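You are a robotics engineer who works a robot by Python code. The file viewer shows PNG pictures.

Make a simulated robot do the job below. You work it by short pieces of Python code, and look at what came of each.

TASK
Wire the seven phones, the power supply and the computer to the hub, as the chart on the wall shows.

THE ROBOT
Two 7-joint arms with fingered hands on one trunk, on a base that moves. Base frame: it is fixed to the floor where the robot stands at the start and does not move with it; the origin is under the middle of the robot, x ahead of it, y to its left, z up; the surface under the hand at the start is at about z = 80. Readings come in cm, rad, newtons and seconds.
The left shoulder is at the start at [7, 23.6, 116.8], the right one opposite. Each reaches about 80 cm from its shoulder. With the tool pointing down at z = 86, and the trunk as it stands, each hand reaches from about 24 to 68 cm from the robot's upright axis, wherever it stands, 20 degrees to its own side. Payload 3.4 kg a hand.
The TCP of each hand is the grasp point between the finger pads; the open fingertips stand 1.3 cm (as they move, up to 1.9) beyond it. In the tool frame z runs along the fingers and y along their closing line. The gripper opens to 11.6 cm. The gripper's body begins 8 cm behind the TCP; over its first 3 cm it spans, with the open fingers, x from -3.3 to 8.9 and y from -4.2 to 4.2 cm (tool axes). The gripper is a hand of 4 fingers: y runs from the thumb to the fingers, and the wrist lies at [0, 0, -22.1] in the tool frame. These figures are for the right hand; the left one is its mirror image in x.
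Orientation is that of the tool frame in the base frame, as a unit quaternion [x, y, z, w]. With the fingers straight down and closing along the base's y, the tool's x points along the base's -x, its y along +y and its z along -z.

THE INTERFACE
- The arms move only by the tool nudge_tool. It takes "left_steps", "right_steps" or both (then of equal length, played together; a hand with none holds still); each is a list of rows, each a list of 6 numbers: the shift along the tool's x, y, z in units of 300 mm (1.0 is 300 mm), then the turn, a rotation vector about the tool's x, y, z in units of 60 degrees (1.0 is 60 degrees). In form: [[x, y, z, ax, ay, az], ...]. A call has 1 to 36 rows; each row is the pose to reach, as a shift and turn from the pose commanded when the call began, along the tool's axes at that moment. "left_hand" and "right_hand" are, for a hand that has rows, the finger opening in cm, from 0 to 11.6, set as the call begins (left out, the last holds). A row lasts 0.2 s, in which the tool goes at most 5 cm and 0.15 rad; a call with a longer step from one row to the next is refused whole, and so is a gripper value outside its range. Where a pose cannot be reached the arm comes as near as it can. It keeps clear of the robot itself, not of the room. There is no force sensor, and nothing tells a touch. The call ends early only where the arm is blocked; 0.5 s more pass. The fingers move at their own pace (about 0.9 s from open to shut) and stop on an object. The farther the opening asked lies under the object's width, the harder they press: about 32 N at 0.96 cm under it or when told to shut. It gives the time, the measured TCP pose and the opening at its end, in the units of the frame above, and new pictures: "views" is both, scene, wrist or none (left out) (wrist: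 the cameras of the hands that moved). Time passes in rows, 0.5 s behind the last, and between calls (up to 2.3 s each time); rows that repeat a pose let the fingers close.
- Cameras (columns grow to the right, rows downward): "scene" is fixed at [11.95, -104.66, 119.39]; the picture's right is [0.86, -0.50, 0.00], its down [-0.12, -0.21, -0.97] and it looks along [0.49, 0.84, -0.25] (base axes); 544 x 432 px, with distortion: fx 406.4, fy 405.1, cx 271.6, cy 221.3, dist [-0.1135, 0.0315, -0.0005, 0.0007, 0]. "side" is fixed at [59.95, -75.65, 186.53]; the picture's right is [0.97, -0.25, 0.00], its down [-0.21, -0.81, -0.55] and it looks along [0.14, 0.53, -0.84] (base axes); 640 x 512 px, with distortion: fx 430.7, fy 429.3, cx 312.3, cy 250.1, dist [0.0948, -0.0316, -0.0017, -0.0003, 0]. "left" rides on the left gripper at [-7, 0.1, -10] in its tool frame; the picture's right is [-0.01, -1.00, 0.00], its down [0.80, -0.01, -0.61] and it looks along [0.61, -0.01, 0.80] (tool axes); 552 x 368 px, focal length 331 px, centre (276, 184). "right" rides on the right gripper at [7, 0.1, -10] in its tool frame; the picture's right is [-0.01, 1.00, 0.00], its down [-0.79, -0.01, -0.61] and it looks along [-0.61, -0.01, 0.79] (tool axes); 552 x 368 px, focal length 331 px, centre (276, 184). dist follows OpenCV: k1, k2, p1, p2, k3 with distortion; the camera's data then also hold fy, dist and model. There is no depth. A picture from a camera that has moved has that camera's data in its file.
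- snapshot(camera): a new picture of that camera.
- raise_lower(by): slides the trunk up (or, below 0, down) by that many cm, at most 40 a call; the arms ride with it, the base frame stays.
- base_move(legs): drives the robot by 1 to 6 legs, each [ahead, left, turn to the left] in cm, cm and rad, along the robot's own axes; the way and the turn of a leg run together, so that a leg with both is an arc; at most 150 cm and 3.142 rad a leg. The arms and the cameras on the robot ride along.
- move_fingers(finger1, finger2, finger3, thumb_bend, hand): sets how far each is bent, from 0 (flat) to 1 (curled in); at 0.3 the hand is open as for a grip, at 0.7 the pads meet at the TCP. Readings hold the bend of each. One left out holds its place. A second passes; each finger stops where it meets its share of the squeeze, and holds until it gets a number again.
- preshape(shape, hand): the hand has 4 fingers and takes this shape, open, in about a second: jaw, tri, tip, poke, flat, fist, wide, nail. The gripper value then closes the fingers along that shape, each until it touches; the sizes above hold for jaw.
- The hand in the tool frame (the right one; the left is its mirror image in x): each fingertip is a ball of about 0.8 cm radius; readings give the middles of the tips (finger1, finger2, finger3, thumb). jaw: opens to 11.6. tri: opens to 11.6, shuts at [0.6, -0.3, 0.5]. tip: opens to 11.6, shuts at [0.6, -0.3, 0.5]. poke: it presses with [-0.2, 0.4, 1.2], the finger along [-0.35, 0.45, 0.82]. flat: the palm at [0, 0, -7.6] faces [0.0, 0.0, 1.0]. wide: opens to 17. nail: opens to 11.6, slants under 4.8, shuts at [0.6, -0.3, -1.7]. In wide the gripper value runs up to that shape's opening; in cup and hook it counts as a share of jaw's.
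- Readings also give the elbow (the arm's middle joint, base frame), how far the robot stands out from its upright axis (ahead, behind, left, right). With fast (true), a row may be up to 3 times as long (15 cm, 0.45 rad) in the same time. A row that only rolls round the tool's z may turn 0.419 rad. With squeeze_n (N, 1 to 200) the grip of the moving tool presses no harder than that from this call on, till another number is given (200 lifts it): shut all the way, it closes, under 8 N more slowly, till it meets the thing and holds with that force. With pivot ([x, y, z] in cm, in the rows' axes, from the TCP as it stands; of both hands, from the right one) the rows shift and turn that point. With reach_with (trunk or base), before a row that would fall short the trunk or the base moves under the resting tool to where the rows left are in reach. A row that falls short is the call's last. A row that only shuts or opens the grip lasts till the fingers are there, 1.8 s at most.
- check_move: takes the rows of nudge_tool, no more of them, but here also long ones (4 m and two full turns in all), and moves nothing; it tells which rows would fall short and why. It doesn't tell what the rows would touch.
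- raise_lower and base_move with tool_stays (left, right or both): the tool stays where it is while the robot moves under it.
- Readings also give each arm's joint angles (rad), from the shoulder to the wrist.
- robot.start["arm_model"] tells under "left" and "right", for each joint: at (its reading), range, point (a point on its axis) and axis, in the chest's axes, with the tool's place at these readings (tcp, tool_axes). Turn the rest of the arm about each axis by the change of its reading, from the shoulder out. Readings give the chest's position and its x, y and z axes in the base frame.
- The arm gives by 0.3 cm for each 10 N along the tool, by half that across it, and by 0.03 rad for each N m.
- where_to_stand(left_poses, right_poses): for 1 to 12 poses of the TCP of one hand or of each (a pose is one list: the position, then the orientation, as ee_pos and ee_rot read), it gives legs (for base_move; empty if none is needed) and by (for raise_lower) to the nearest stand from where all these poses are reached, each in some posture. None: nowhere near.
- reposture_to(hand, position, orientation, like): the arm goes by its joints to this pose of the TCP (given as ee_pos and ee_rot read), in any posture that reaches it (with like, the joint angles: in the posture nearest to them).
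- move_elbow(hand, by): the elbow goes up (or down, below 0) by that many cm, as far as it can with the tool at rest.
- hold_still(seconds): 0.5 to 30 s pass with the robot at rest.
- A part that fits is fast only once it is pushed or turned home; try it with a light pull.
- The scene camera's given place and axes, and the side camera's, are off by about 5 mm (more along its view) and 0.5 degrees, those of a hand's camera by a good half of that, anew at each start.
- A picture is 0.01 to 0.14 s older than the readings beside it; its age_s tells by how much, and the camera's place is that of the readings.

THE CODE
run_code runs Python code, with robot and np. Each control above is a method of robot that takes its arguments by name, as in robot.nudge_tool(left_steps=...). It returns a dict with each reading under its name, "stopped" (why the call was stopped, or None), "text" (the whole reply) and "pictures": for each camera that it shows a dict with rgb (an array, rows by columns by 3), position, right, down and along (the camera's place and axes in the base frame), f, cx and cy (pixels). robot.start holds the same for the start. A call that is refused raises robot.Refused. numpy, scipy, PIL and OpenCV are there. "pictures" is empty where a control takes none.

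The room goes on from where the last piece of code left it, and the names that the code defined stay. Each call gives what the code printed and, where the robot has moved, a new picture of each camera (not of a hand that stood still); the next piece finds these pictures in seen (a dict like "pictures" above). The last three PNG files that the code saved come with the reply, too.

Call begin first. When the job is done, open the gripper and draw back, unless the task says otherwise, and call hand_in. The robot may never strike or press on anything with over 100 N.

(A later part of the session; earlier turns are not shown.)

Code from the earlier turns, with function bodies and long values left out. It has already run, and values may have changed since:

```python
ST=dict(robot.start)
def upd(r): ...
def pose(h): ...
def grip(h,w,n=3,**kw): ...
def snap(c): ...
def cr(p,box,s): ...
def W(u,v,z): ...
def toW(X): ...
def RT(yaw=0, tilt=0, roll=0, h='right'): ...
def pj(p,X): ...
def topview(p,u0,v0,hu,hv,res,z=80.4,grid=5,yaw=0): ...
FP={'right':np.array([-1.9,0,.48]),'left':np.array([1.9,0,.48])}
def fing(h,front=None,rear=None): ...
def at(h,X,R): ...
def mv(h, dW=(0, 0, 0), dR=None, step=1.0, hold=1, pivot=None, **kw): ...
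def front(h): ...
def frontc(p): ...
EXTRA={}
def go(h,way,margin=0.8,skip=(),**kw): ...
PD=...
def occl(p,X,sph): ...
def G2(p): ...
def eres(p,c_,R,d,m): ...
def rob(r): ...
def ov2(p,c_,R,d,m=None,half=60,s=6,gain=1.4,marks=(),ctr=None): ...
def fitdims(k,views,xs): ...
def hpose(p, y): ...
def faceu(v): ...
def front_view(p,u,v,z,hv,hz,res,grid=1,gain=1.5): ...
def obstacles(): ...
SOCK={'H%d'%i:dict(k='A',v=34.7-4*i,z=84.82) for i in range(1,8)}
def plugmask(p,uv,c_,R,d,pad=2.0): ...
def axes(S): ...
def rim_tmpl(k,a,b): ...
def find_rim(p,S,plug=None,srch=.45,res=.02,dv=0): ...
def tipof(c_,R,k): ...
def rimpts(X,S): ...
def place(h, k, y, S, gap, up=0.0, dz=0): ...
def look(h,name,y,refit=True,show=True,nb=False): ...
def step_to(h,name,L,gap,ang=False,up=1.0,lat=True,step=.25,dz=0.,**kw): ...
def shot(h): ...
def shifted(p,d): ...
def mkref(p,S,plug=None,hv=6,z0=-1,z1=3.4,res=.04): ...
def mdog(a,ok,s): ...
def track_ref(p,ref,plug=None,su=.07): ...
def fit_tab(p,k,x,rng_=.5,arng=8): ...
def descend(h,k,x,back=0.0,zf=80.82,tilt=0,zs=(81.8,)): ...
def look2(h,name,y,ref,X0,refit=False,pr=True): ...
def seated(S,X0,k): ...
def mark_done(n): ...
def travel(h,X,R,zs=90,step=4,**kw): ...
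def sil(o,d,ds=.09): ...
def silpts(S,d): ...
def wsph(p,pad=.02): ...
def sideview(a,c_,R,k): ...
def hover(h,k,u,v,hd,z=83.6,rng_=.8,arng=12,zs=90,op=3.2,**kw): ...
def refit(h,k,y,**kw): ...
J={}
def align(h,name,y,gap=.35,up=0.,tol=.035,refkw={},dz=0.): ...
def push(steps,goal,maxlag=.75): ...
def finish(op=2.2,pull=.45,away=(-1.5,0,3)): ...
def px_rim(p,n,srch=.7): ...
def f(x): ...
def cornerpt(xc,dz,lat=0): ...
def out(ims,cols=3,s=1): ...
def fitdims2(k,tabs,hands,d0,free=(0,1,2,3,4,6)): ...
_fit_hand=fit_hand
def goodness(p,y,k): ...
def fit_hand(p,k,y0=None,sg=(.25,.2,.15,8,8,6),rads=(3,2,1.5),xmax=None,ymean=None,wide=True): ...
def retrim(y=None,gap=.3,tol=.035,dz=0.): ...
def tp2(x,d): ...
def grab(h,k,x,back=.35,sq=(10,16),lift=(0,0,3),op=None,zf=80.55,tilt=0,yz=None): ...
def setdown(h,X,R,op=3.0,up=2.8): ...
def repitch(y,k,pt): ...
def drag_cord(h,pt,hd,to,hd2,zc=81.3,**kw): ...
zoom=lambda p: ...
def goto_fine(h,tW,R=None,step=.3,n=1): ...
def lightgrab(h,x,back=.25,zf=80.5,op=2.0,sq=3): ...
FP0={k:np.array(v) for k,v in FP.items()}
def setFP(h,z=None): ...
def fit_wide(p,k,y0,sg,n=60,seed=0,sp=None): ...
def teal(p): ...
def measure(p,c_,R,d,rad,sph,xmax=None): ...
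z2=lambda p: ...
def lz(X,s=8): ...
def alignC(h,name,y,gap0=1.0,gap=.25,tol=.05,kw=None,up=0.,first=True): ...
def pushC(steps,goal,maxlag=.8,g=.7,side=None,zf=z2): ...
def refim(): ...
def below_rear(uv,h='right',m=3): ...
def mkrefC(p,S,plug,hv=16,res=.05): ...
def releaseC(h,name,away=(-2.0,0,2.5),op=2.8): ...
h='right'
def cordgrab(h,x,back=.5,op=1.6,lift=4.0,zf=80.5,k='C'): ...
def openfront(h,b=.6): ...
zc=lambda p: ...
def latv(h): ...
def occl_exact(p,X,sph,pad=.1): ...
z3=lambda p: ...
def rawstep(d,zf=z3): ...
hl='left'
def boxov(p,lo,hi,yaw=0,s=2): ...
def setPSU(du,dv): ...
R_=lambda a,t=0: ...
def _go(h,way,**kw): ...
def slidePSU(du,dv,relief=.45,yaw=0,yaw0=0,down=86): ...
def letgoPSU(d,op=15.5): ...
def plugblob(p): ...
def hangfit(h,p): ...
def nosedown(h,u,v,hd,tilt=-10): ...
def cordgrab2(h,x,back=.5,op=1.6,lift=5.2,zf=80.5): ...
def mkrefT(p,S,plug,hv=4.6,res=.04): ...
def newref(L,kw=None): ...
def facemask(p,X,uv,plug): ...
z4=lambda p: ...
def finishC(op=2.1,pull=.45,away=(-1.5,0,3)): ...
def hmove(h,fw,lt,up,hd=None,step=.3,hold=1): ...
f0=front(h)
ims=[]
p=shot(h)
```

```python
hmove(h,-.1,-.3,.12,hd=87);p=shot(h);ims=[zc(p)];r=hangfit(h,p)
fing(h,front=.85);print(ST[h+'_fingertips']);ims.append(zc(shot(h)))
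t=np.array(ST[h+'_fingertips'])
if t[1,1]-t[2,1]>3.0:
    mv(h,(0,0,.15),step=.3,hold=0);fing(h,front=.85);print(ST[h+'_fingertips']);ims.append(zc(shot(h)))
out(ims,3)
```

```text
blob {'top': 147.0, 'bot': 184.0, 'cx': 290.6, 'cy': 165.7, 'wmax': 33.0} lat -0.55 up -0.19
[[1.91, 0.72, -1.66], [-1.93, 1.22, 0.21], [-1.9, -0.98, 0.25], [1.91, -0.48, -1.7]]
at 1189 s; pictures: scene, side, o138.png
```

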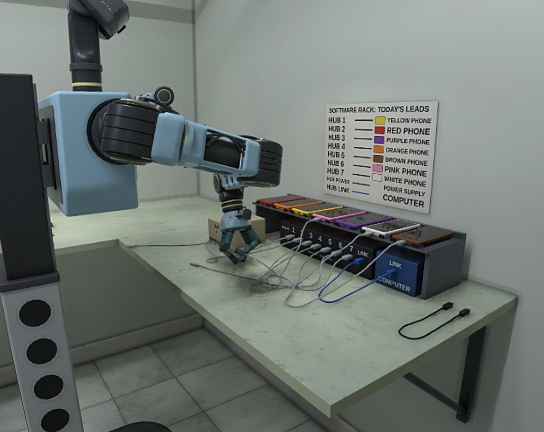

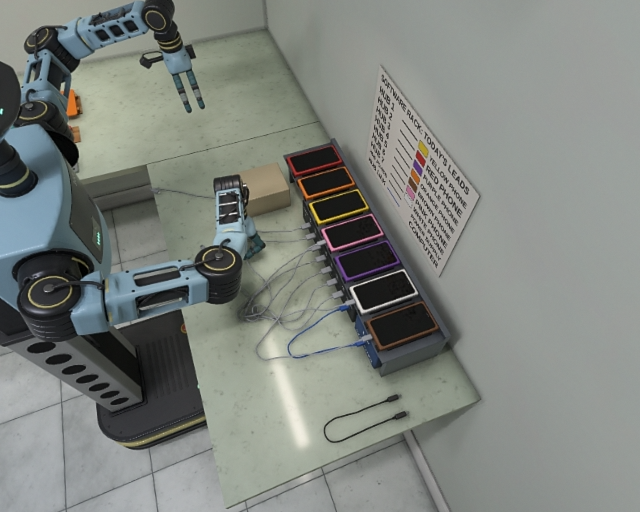

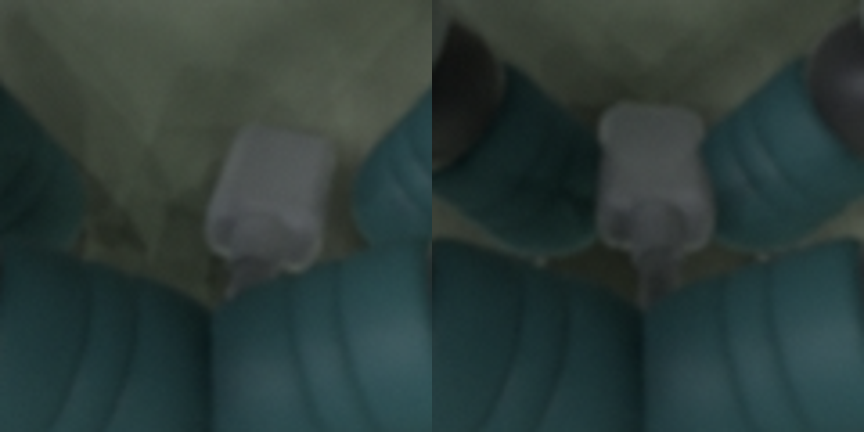

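```python
mv(h,(0,0,3.5),step=.8,hold=1);setFP(h);p=shot(h)
(y,m,sd,rms),c=fit_wide(p,'C',[0,0,0,0,23,0],(.15,.12,.1,6,5,4),n=20)
print(y.round(2),rms,ST[h+'_fingertips'],[ (round(g,2),q.round(2)) for g,q in c[:3]])
out([zc(p),ov2(p,*hpose(p,y),PD['C'],m,55,4)],2)
```

```text
[ 0.13  0.03  0.09  4.43 25.04 -0.29] 0.35045539600993725 [[1.91, 0.72, -1.66], [-1.93, 1.22, 0.21], [-1.9, -0.98, 0.25], [1.91, -0.48, -1.7]] [(np.float64(54.53), array([ 0.13,  0.03,  0.07,  3.73, 24.63,  0.1 ])), (np.float64(54.42), array([ 0.13,  0.03,  0.08,  3.46, 25.  ,  0.61])), (np.float64(54.35), array([ 0.13,  0.04,  0.08,  2.89, 24.85,  0.97]))]
at 1190 s; pictures: scene, right, side, o139.png
```

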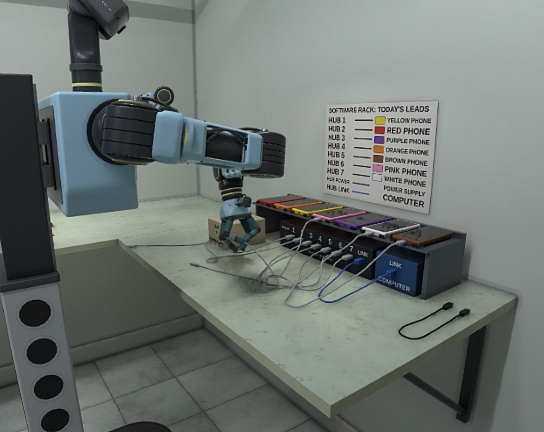

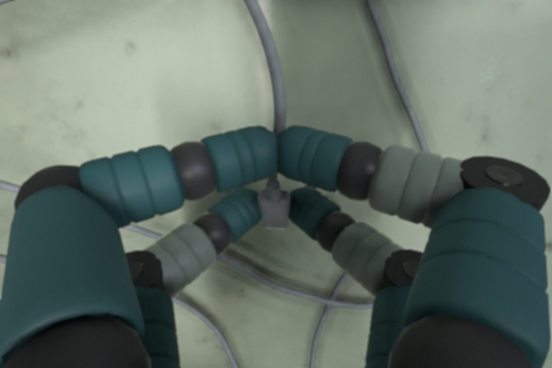

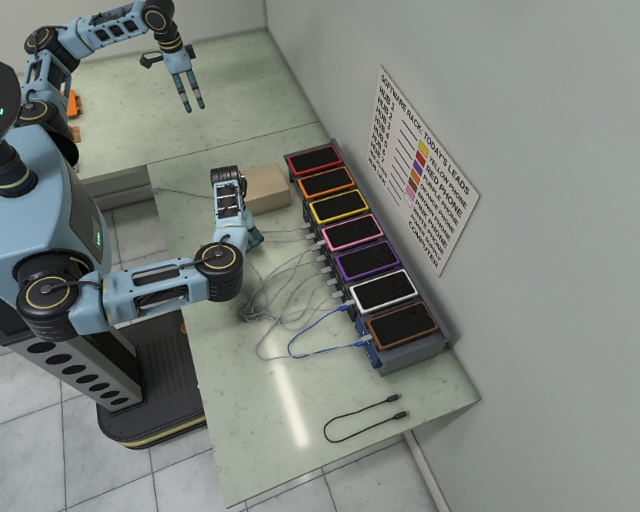

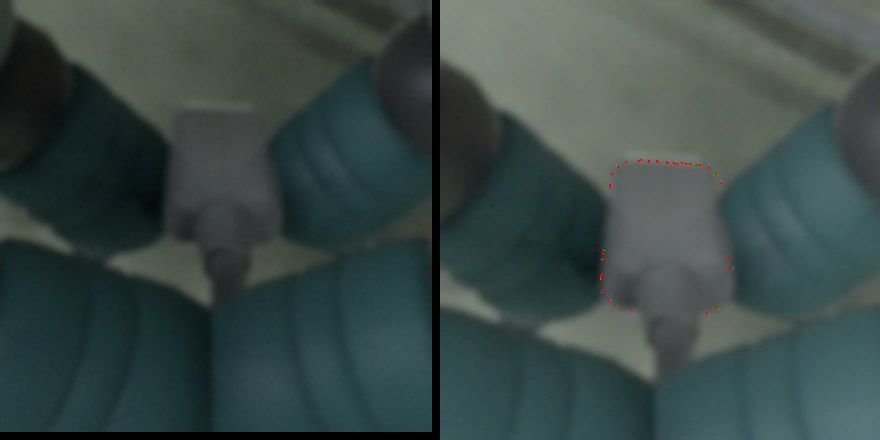

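```python
S=SOCK['purple'];print(S)
J['modeC']=True;J['modeT']=False
pp,Rp_=place(h,'C',y,S,8,0)
go(h,[at(h,W(-20,24,90),RT(55,10,h=h)),at(h,W(-16,14,94),RT(15,20,h=h)),(pp,Rp_)],step=2,hold=1,quiet=True)
p=shot(h);y2,im=refit(h,'C',y,sg=(.1,.1,.06,4,3,3));print(ST[h+'_fingertips'])
out([p['rgb'],im,zc(p)],3)
```

```text
{'k': 'C', 'v': 9.32, 'z': 92.72, 'u': -0.7825599999999999, 'hd': 0.46}
 fit [ 0.19  0.04  0.13  3.19 24.06  0.27] rms 0.39 33
[[1.91, 0.72, -1.66], [-1.93, 1.22, 0.21], [-1.9, -0.98, 0.25], [1.91, -0.48, -1.7]]
at 1196 s; pictures: scene, right, side, o140.png
```

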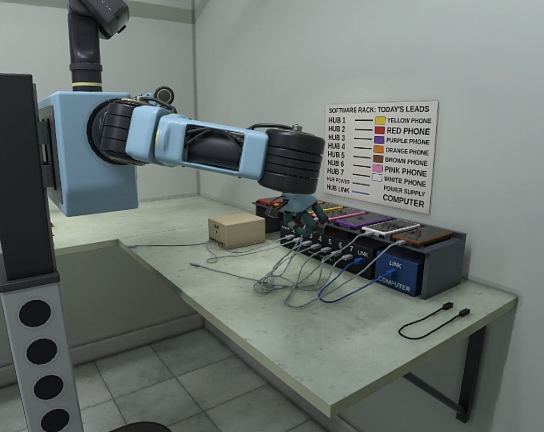

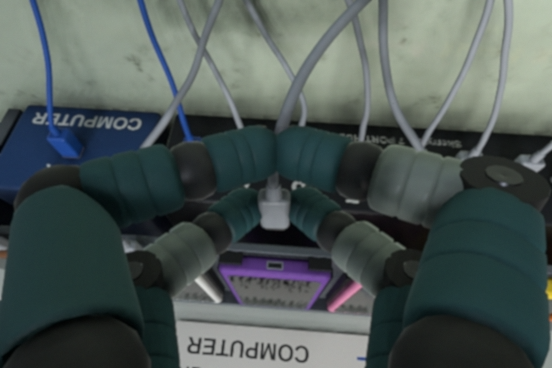

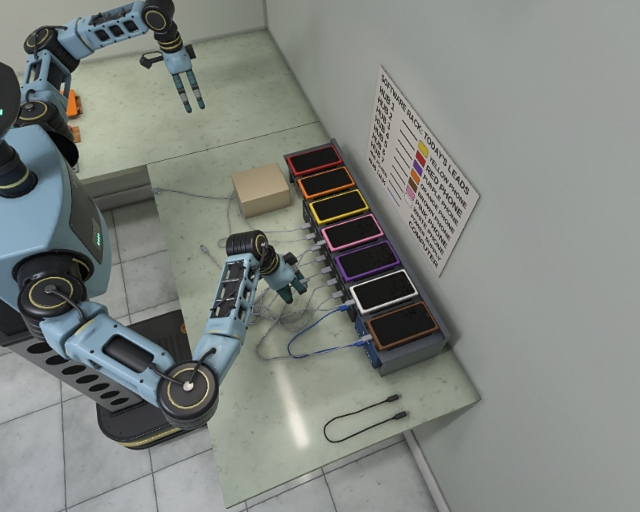

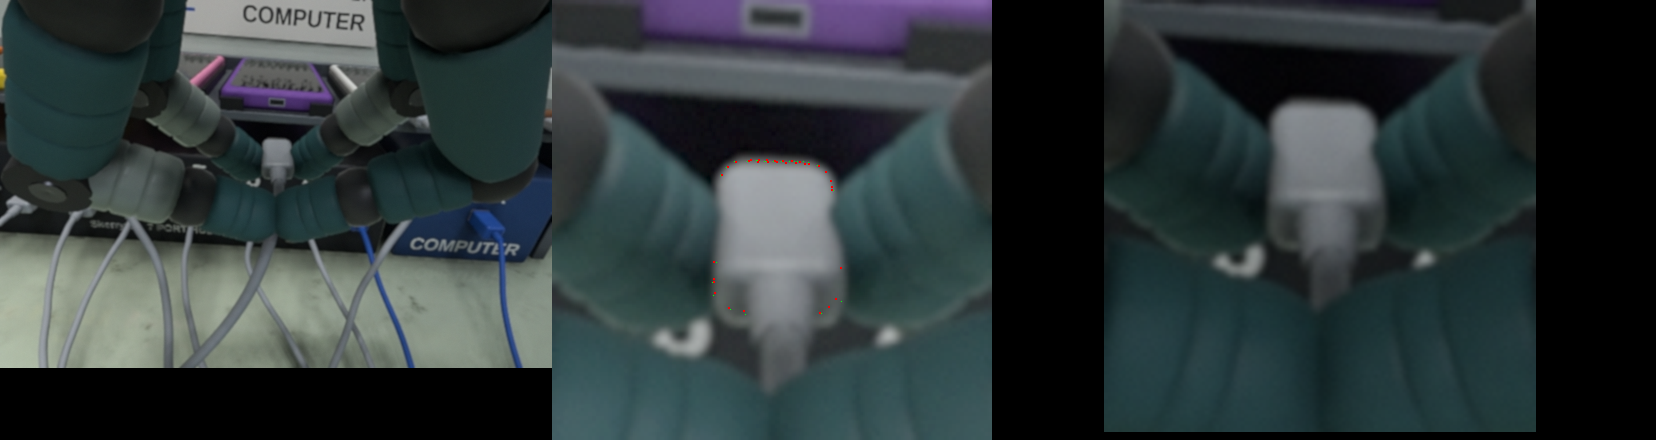

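```python
(y3,m,sd,rms),c=fit_wide(p,'C',[.1,0,0.05,2,23,0],(.15,.12,.1,6,5,4),n=20)
print(y3.round(2),rms,sd.round(2),[ (round(g,2),q.round(2)) for g,q in c[:5]])
ims=[ov2(p,*hpose(p,y3),PD['C'],m,36,6)]
go(h,place(h,'C',y3,S,1.5,0),step=1.5,hold=2,margin=.2,quiet=True,skip=tuple(['phones']+[e for e in EXTRA if e.startswith('plug')]))
p=shot(h);(y4,m,sd,rms),c=fit_wide(p,'C',y3,(.12,.1,.08,4,4,3),n=15);print(y4.round(2),rms)
ims+=[ov2(p,*hpose(p,y4),PD['C'],m,36,6),z3(p)]
out(ims,3)
```

```text
[ 0.19  0.04  0.14  2.38 24.11  0.84] 0.39664629080890207 [0.07 0.01 0.08 2.33 0.86 0.75] [(np.float64(53.54), array([ 0.18,  0.04,  0.12,  2.09, 23.35,  0.76])), (np.float64(53.28), array([ 0.2 ,  0.04,  0.12,  2.34, 23.75,  0.91])), (np.float64(52.55), array([ 0.19,  0.04,  0.11,  2.2 , 23.44,  0.74])), (np.float64(52.34), array([ 0.21,  0.03,  0.11,  2.55, 23.92,  0.55])), (np.float64(48.82), array([ 0.19,  0.04,  0.11,  3.08, 23.28,  1.  ]))]
[ 0.16  0.04  0.15  2.7  24.21  0.84] 0.4029684739978542
at 1200 s; pictures: scene, right, side, o141.png
```

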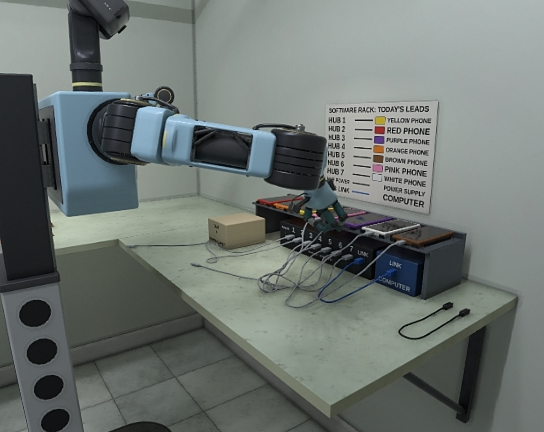

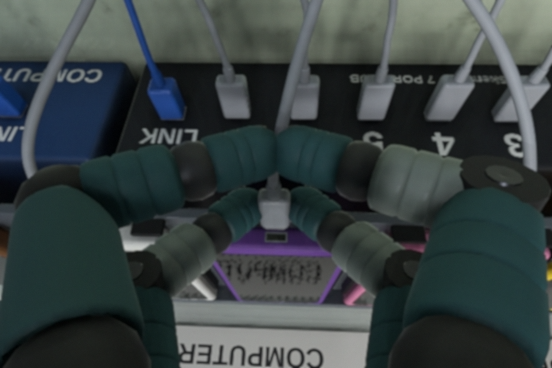

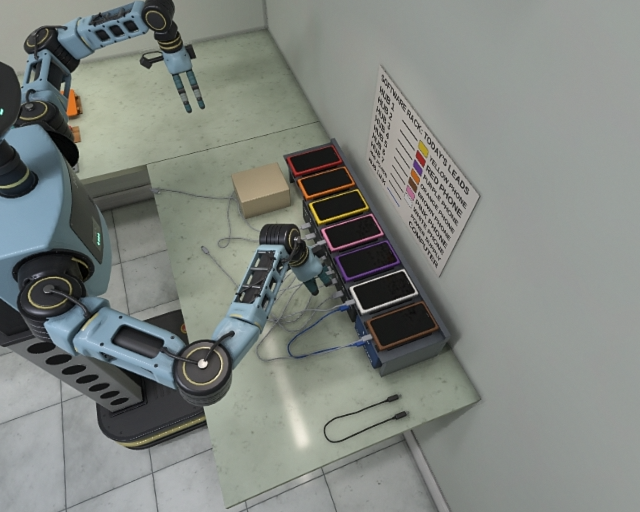

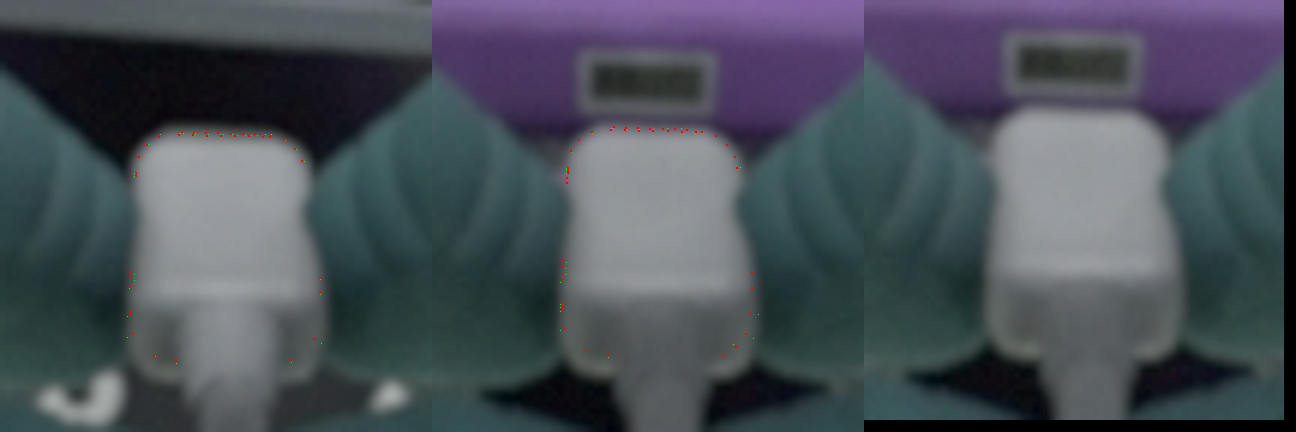

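```python
ims=[]
for y0 in ([.1,.04,.05,2,19.5,.8],[.0,.04,.15,2,19.5,.8],[.2,.04,-.05,2,19.5,.8]):
    y0=np.array(y0)
    # match top edge first by shifting along camera-up
    r=_fit_hand(p,'C',y0,(.05,.05,.05,3,1,3),(2.5,1.5),None,y0)
    r=_fit_hand(p,'C',r[0],(.1,.1,.08,4,4,3),(1.5,1.2),None,y0)
    print(r[0].round(2),round(r[3],2),round(goodness(p,r[0],'C'),1),len(r[1][0]), toW(tipof(*hpose(p,r[0]),'C')).round(2));ims.append(ov2(p,*hpose(p,r[0]),PD['C'],r[1],30,8))
print(toW(tipof(*hpose(p,y4),'C')).round(2),goodness(p,y4,'C'))
out(ims,3)
```

```text
[ 0.12  0.04  0.09  3.28 18.38  0.61] 0.33 43.0 33 [-2.35  9.46 92.89]
[ 0.02  0.04  0.2   3.78 19.09  0.78] 0.3 47.3 38 [-2.49  9.46 92.93]
[ 0.21  0.05 -0.02  2.99 17.7   0.44] 0.34 39.6 31 [-2.23  9.45 92.85]
[-2.33  9.46 92.78] 62.60451933292721
at 1200 s; pictures: o142.png
```

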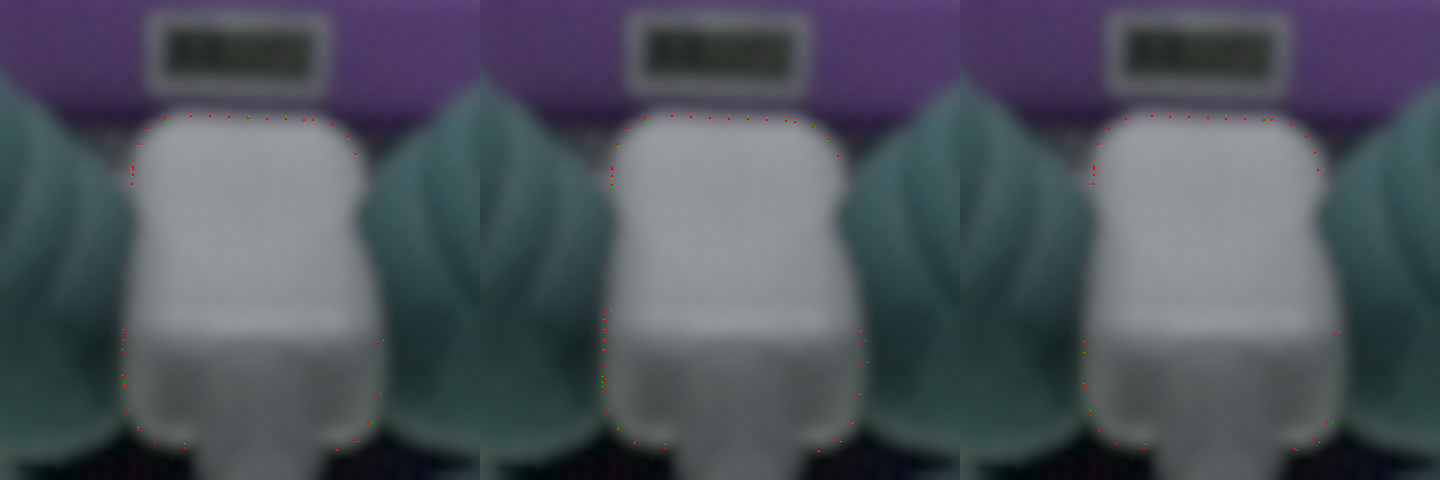

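```python
def rowprof(p,x0,x1,y0,y1):
    a=p['rgb'][y0:y1,x0:x1].astype(float).mean(1)
    for i,r in enumerate(a): print(y0+i,r.round(0))
rowprof(p,272,283,130,144)
for yy in (y4,np.array([.11,.04,.12,3,20.5,.7]),np.array([ 0.12,0.04,0.09,3.28,18.38,0.61])):
    c_,R=hpose(p,yy);d=PD['C'];o=R.inv().apply(p['position']-c_);S_=sil(o,d);P_,_=silpts(S_,d);uv=pj(p,c_+R.apply(P_));mid=np.abs(uv[:,0]-277.5)<4
    print(yy[4],'body top',uv[mid&(S_[:,0]==0),1].min().round(1),'shell top',uv[mid&(S_[:,0]==1),1].min().round(1),'bottom',uv[mid,1].max().round(1))
rowprof(p,266,269,174,186)
```

```text
130 [24. 27. 23.]
131 [23. 26. 23.]
132 [26. 29. 26.]
133 [38. 41. 41.]
134 [53. 56. 58.]
135 [56. 57. 65.]
136 [47. 45. 57.]
137 [49. 46. 59.]
138 [74. 73. 83.]
139 [102. 103. 109.]
140 [119. 122. 127.]
141 [122. 126. 131.]
142 [120. 126. 130.]
143 [119. 124. 129.]
24.206203696952183 body top 138.4 shell top 137.9 bottom 176.0
20.5 body top 138.5 shell top 137.0 bottom 178.9
18.38 body top 138.2 shell top 136.0 bottom 179.8
174 [43. 48. 46.]
175 [43. 49. 46.]
176 [48. 54. 51.]
177 [57. 63. 59.]
178 [58. 64. 59.]
179 [40. 43. 40.]
180 [15. 17. 16.]
181 [3. 4. 5.]
182 [2. 3. 4.]
183 [3. 3. 5.]
184 [3. 3. 5.]
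185 [2. 2. 3.]
at 1200 s; pictures: none, as the robot has not moved
```

```python
y=np.array([.11,.04,.12,2.8,20.3,.7])
ims=alignC(h,'purple',y,first=False)
out(ims+[z3(J['L']['p'])],3)
```

```text
purple tip-socket [-1.584  0.011  0.189] ang [ 0.2 -3.7 -0.3] rim [0.78 0.71] [ 0.139 -0.055] y [ 0.11  0.04  0.12  2.8  20.3   0.7 ]
purple tip-socket [-1.033  0.068  0.022] ang [ 0.2 -0.3  0.3] rim [0.77 0.74] [ 0.015 -0.078] y [ 0.11  0.04  0.12  2.8  20.3   0.7 ]
purple off [-0.28 -0.11 -0.14] ang [ 0.1 -0.3  0.2] trk 0.93 [-0.11 -0.01 -0.03] y 
purple off [-0.25 -0.1  -0.09] ang [ 0.1 -0.3  0.2] trk 0.93 [-0.1  -0.02 -0.03] y 
purple off [-0.24  0.04 -0.04] ang [ 0.1 -0.4  0.3] trk 0.91 [-0.15 -0.06 -0.13] y
at 1212 s; pictures: scene, right, side, o143.png
```

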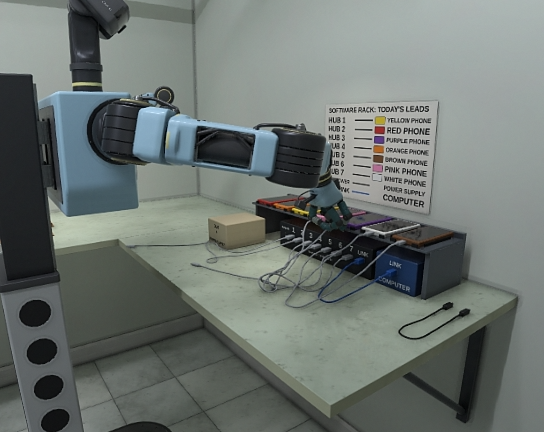

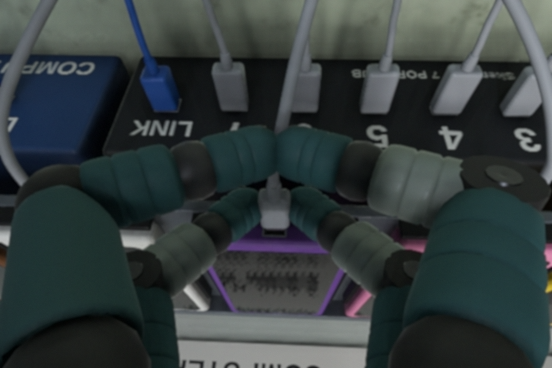

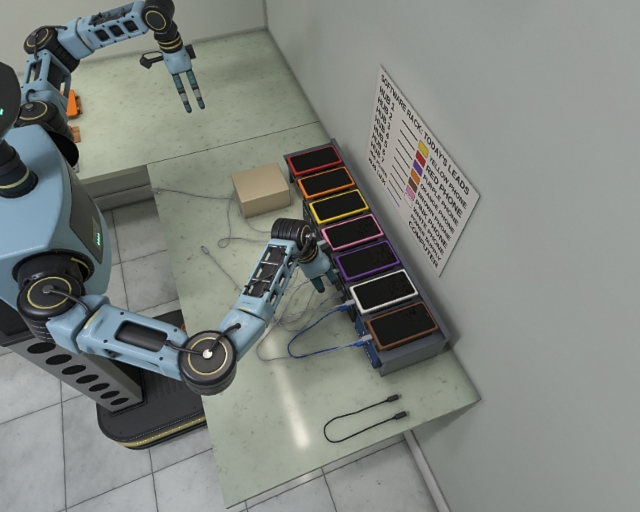

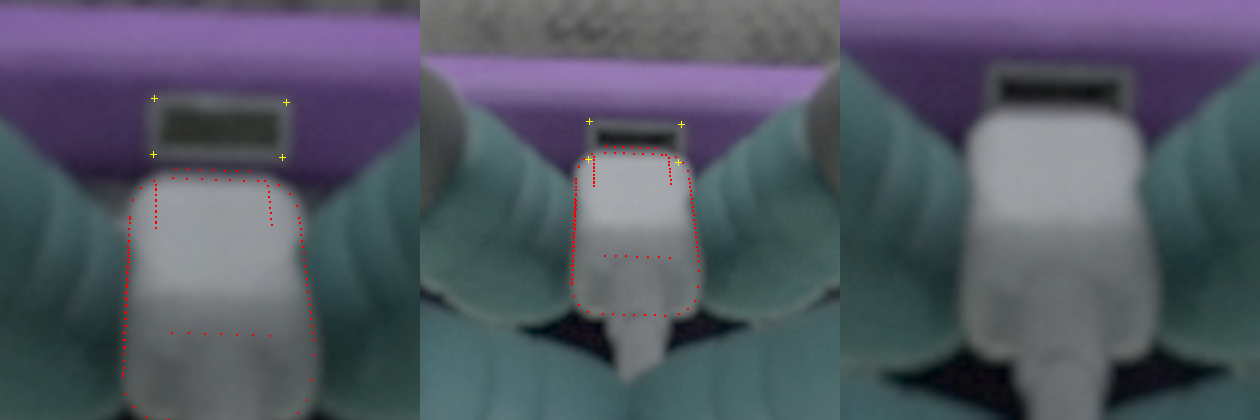

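```python
ims=pushC([.25,.25,.2,.2,.2,.15],goal=.66,maxlag=.55,zf=z3)
out(ims,3)
```

```text
purple off [-0.09  0.03  0.03] ang [ 0.1 -0.4  0.2] trk 0.91 [-0.    0.06 -0.08] y 
purple off [0.18 0.   0.08] ang [ 0.1 -0.4  0.4] trk 0.94 [-0.1  -0.15 -0.08] y 
purple off [0.22 0.01 0.  ] ang [ 0.1 -0.3  0.2] trk 0.96 [-0.11 -0.05  0.05] y 
purple off [ 0.4  -0.03 -0.06] ang [ 0.1 -0.2  0.2] trk 0.97 [-0.07  0.06  0.04] y 
purple off [ 0.51 -0.01 -0.11] ang [ 0.  -0.2  0.1] trk 0.98 [-0.21  0.01 -0.07] y 
purple off [ 0.61 -0.02 -0.05] ang [-0.   0.1  0.3] trk 0.98 [-0.08 -0.04 -0.1 ] y 
 lag 0.4 [[1.91, 0.72, -1.66], [-1.93, 1.22, 0.21], [-1.9, -0.98, 0.25], [1.82, -0.39, -1.8]]
at 1220 s; pictures: scene, right, side, o144.png
```

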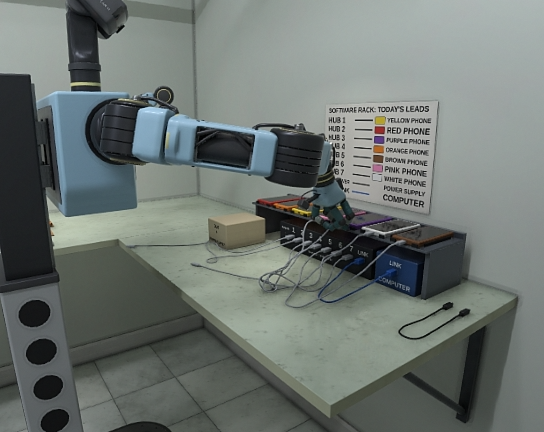

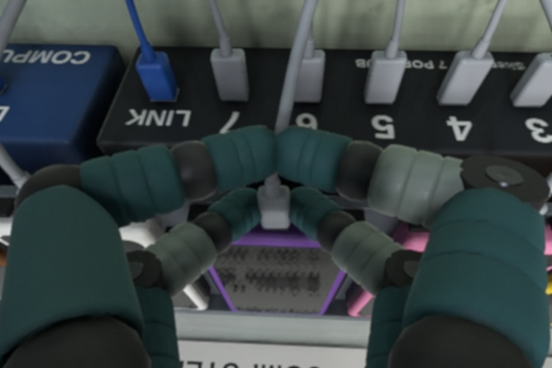

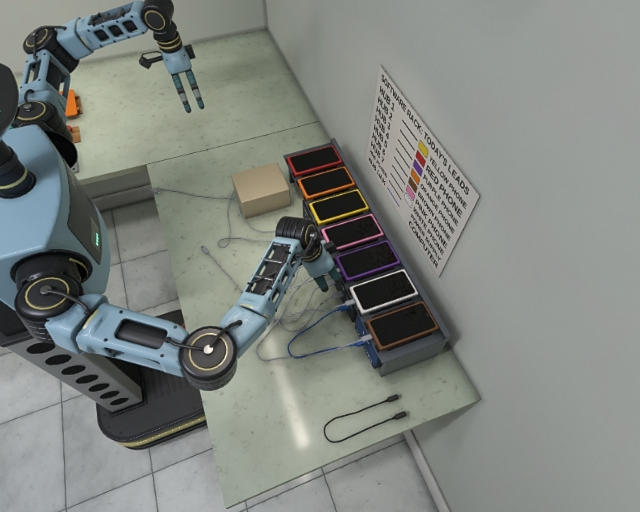

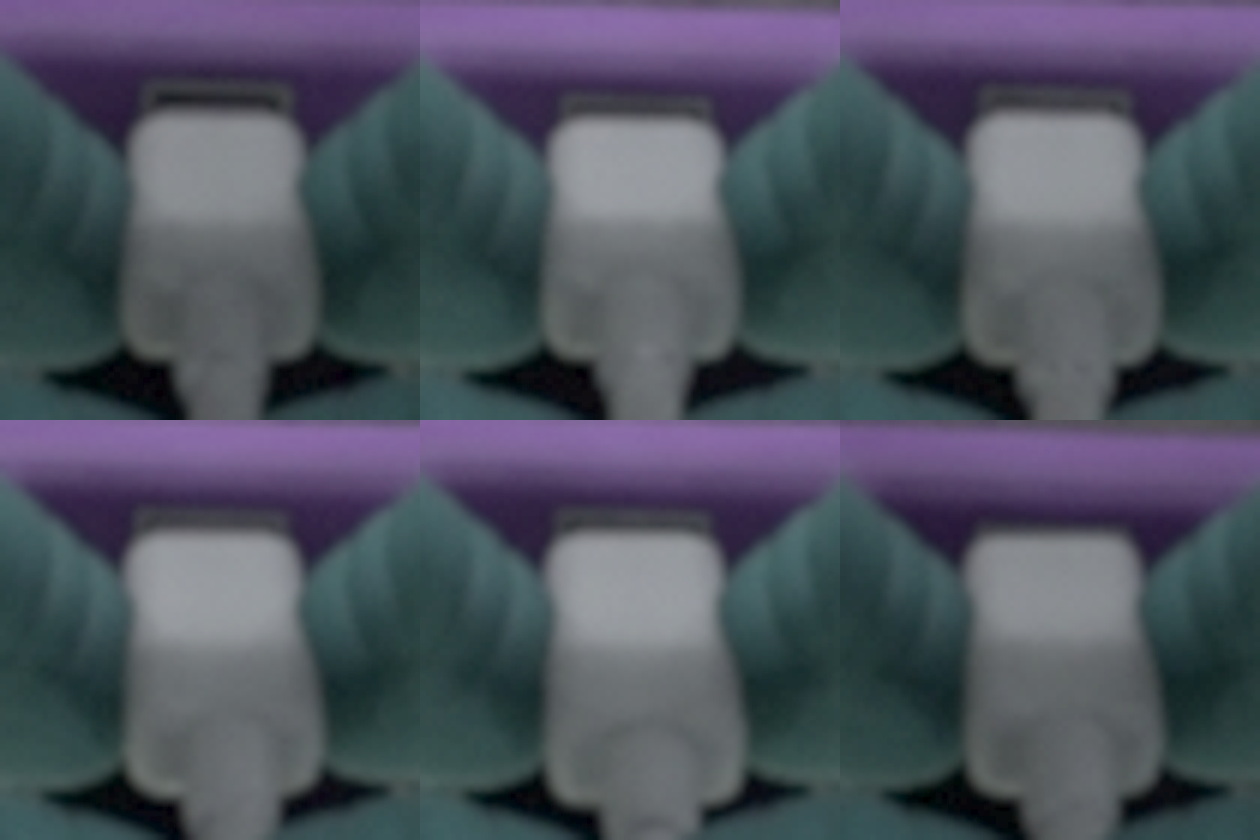

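```python
ims=[rawstep([.15,0,0.02])];print(ST[h+'_fingertips'])
ims.append(rawstep([-.5,0,0]));ims.append(rawstep([-.25,0,0]));print(ST[h+'_fingertips'])
out(ims,3)
```

```text
purple off [ 0.62 -0.02 -0.06] ang [-0.   0.2  0.4] trk 0.98 [-0.07 -0.04 -0.1 ] y 
    cmd 1.16
[[1.91, 0.72, -1.66], [-1.93, 1.22, 0.21], [-1.9, -0.98, 0.25], [1.82, -0.39, -1.8]]
purple off [ 0.6  -0.01 -0.02] ang [ 0.1 -0.   0.2] trk 0.98 [-0.06 -0.02 -0.02] y 
    cmd 0.66
purple off [0.42 0.02 0.04] ang [ 0.  -0.3  0.1] trk 0.97 [-0.13  0.12  0.  ] y 
    cmd 0.41
[[1.91, 0.72, -1.66], [-1.92, 1.35, 0.24], [-1.9, -0.98, 0.25], [1.89, -0.49, -1.71]]
at 1222 s; pictures: scene, side, o145.png
```

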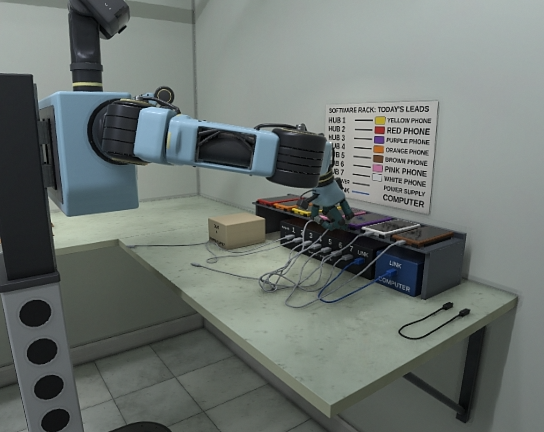

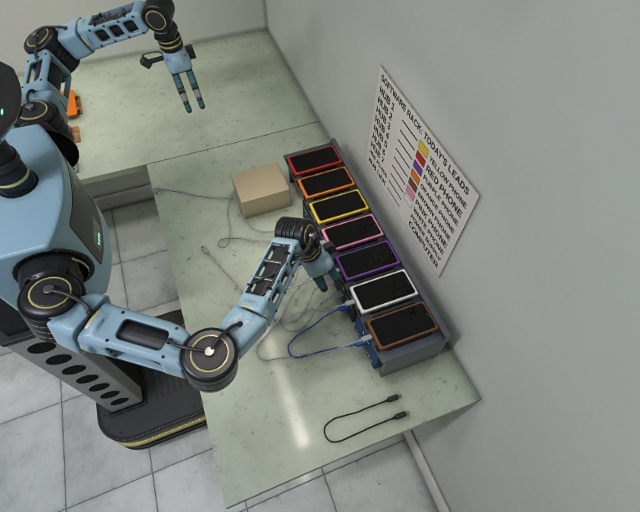

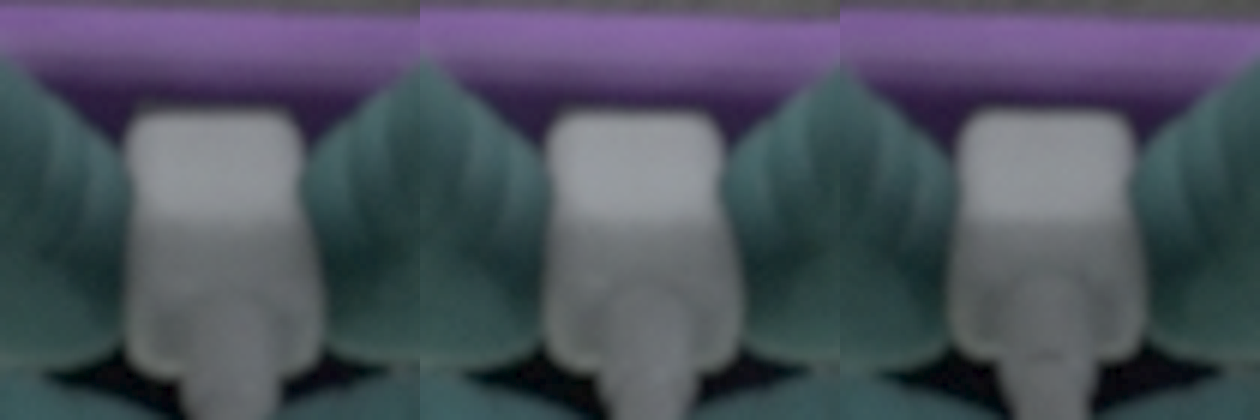

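```python
rawstep([.12,0,0]);releaseC(h,'purple');J['modeC']=False
p=shot(h);uv=pj(p,W(S['u']-.8,S['v'],S['z'])).astype(int)
out([p['rgb'],cr(p,(uv[0]-45,uv[1]-45,uv[0]+45,uv[1]+45),4.6)],2)
```

```text
purple off [0.43 0.01 0.04] ang [ 0.  -0.2  0.1] trk 0.97 [-0.12  0.12 -0.01] y 
    cmd 0.53
[[1.91, 0.72, -1.66], [-1.94, 2.3, 0.35], [-1.94, -2.3, 0.44], [1.89, -0.49, -1.71]]
[[1.9, 2.2, -1.85], [-1.88, 2.15, -1.68], [-1.91, -2.22, -1.68], [1.94, -2.26, -1.68]] nail
at 1228 s; pictures: scene, right, side, o146.png
```

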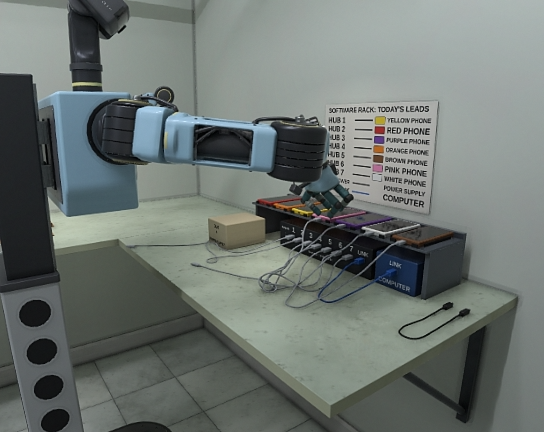

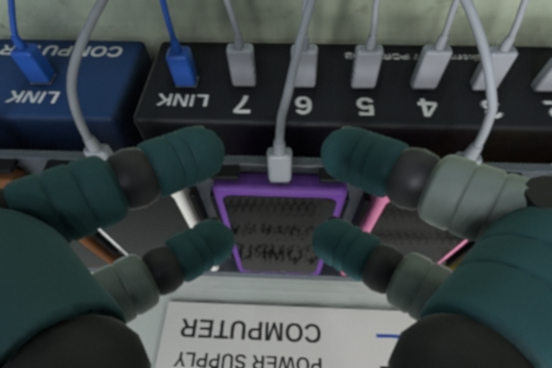

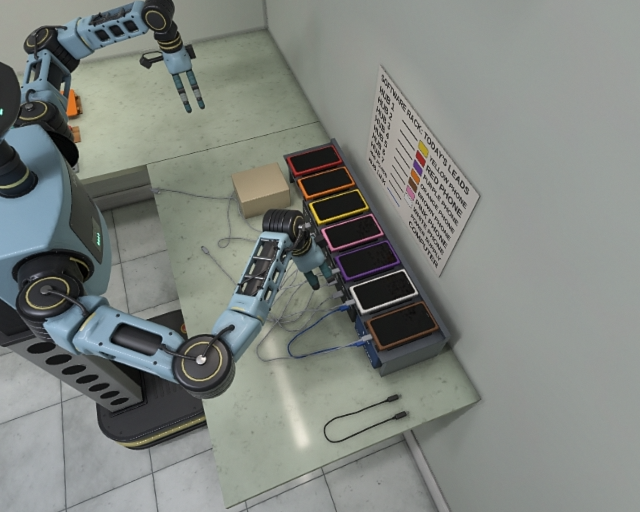

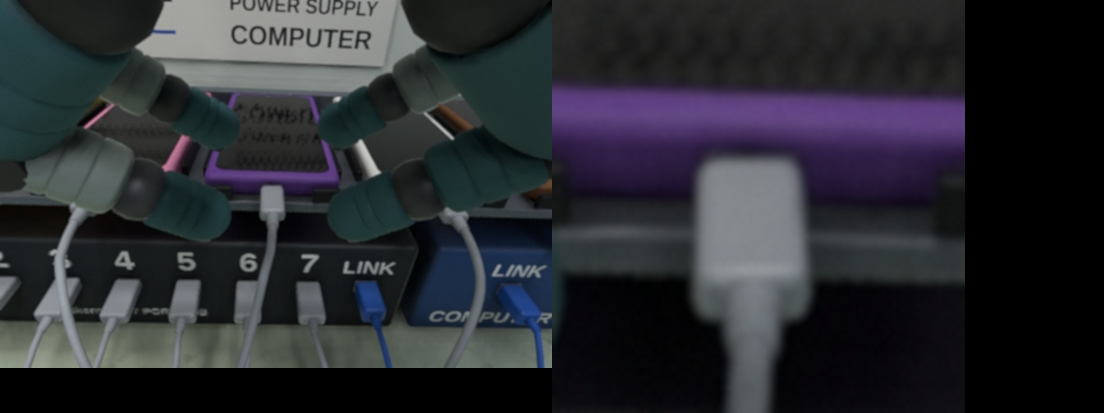

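```python
go(h,[at(h,W(-12,9,101),RT(0,10,h=h)),at(h,W(-24,2,102),RT(0,0,h=h))],step=3,quiet=True)
def basepos():
    print([l for l in ST['text'].split('\n') if l.startswith(('robot x','chest'))])
r=upd(robot.base_move(legs=[[-7,0,0]]))
print(r['text'])
print(front(h),toW(pose(hl)[0]),FP[hl],FP0[hl])
```

```text
t: 1232.4
left_ee_pos: [45.63, 35.54, 106.1]
left_ee_rot: [0.998, 0.051, 0.042, 0.0]
left_gripper_width: 15.55
left_shape: wide
left_bend: [0.08, 0.08, 0.08, 0.26]
left_fingertips: [[-1.88, 8.66, -0.76], [1.89, 8.68, -0.81], [1.88, -8.67, -0.8], [-1.91, -8.62, -0.79]]
left_joint angles: [1.539, 1.515, -1.203, 1.887, 1.648, -1.81, -1.194]
left_elbow: [15.23, 40.55, 118.46]
right_ee_pos: [49.03, -34.62, 100.74]
right_ee_rot: [-0.05, 0.999, -0.001, -0.003]
right_gripper_width: 2.77
right_shape: nail
right_bend: [0.64, 0.65, 0.65, 0.48]
right_fingertips: [[1.9, 2.2, -1.85], [-1.88, 2.15, -1.68], [-1.91, -2.22, -1.68], [1.94, -2.26, -1.68]]
right_joint angles: [1.463, 1.332, -1.267, 2.236, 1.677, -1.745, -0.656]
right_elbow: [31.04, -58.57, 117.48]
trunk travel left (down, up): [-68.2, 25.8]
robot x, y, heading: [9.39, -10.73, 0.104]
stands out: [44.2, 26.3, 56.8, 56.2]
chest position: [9.58, -10.9, 117.45]
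chest axes: [[0.9944, 0.106, -0.0014], [-0.106, 0.9944, -0.0003], [0.0014, 0.0005, 1.0]]
[-31.421   1.983 102.378] [-29.57   72.126 106.1  ] [ 1.9   0.   -1.65] [ 1.9   0.   -1.65]
at 1232 s; pictures: scene, right, left, side
```

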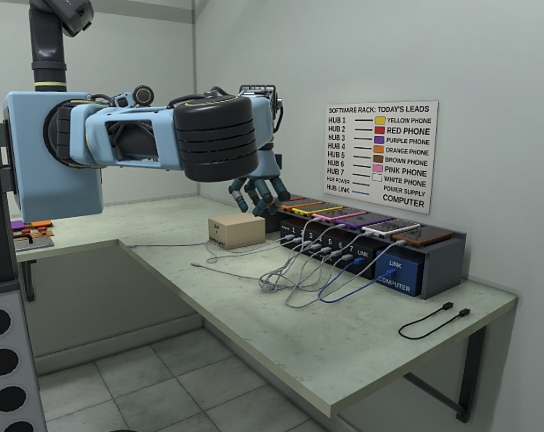

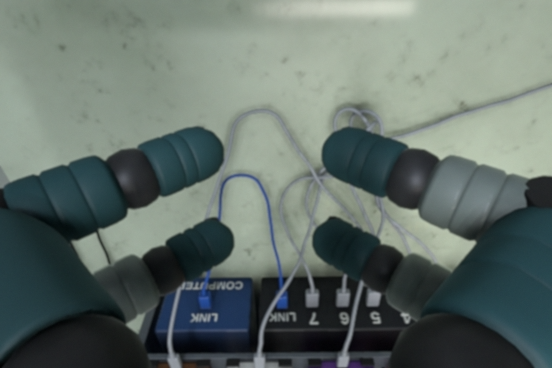

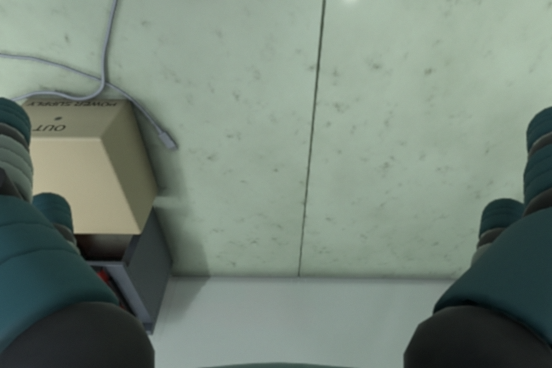

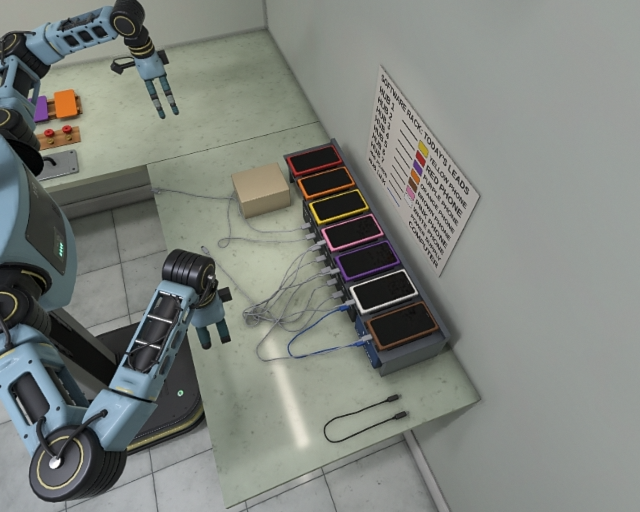

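```python
upd(robot.preshape(shape='nail',hand=hl));grip(hl,7,3,squeeze_n=32)
go(hl,[at(hl,W(-38,55,101),RT(0,0,h=hl))],step=3,hold=1,quiet=True)
p=shot(hl);a=snap('side')
out([p['rgb'],topview(p,-30,50,16,24,.055,80.25,2),topview(a,-22,40,22,30,.07,80.25,5)],3)
```

```text
at 1237 s; pictures: scene, left, side, o147.png
```

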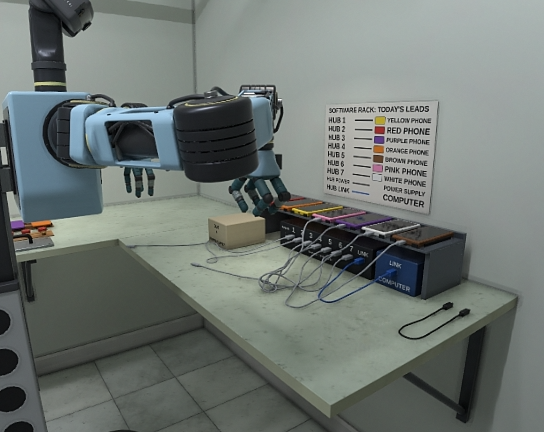

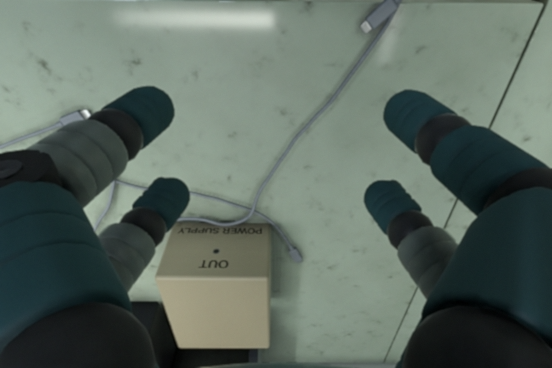

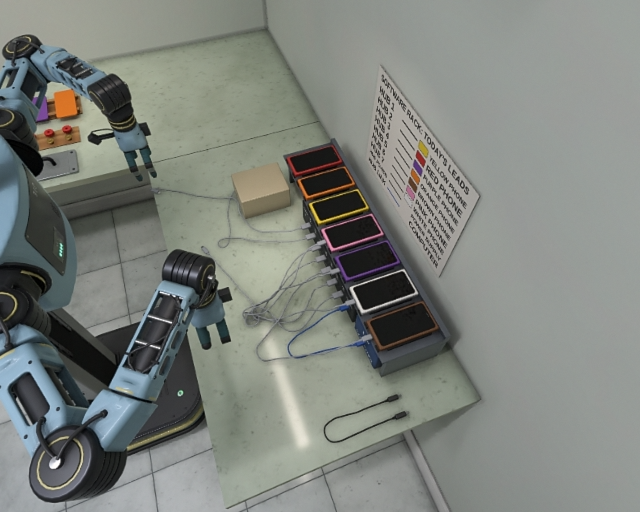

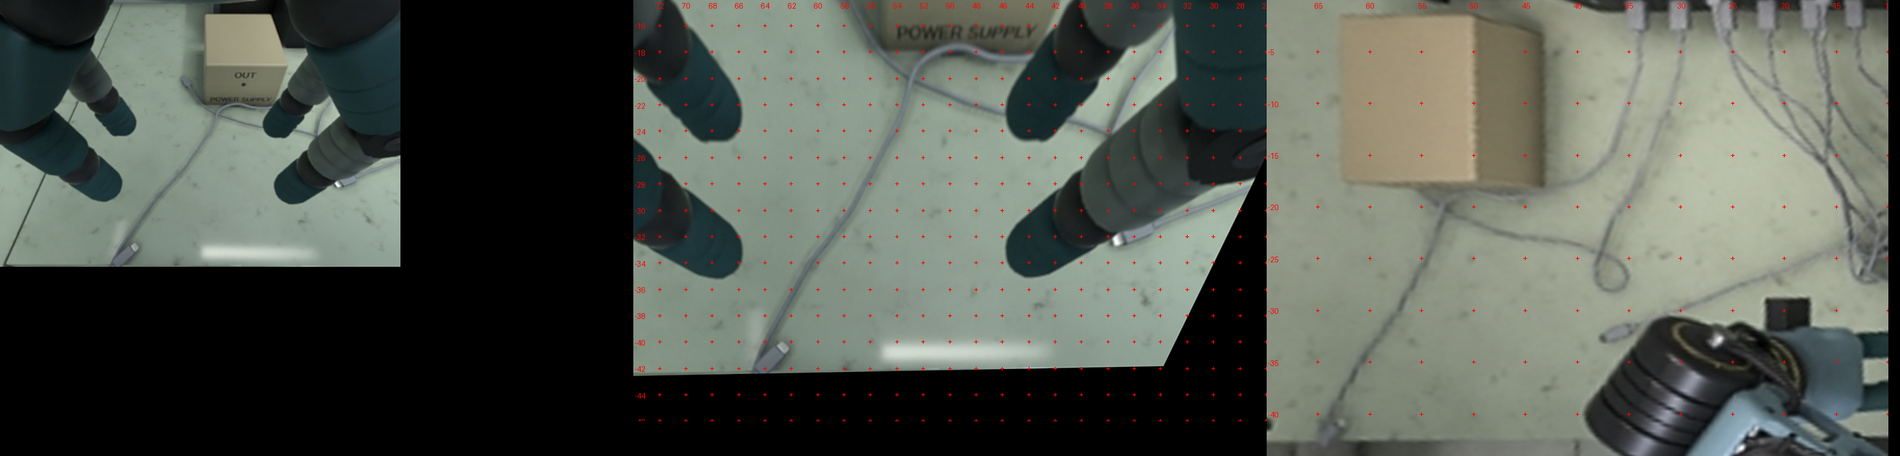

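```python
go(hl,[at(hl,W(-43,63,91),RT(0,-15,h=hl))],step=3,hold=1,quiet=True)
p=shot(hl)
out([p['rgb'],topview(p,-41,62,8,10,.03,80.25,2)],2)
```

```text
at 1239 s; pictures: scene, left, side, o148.png
```

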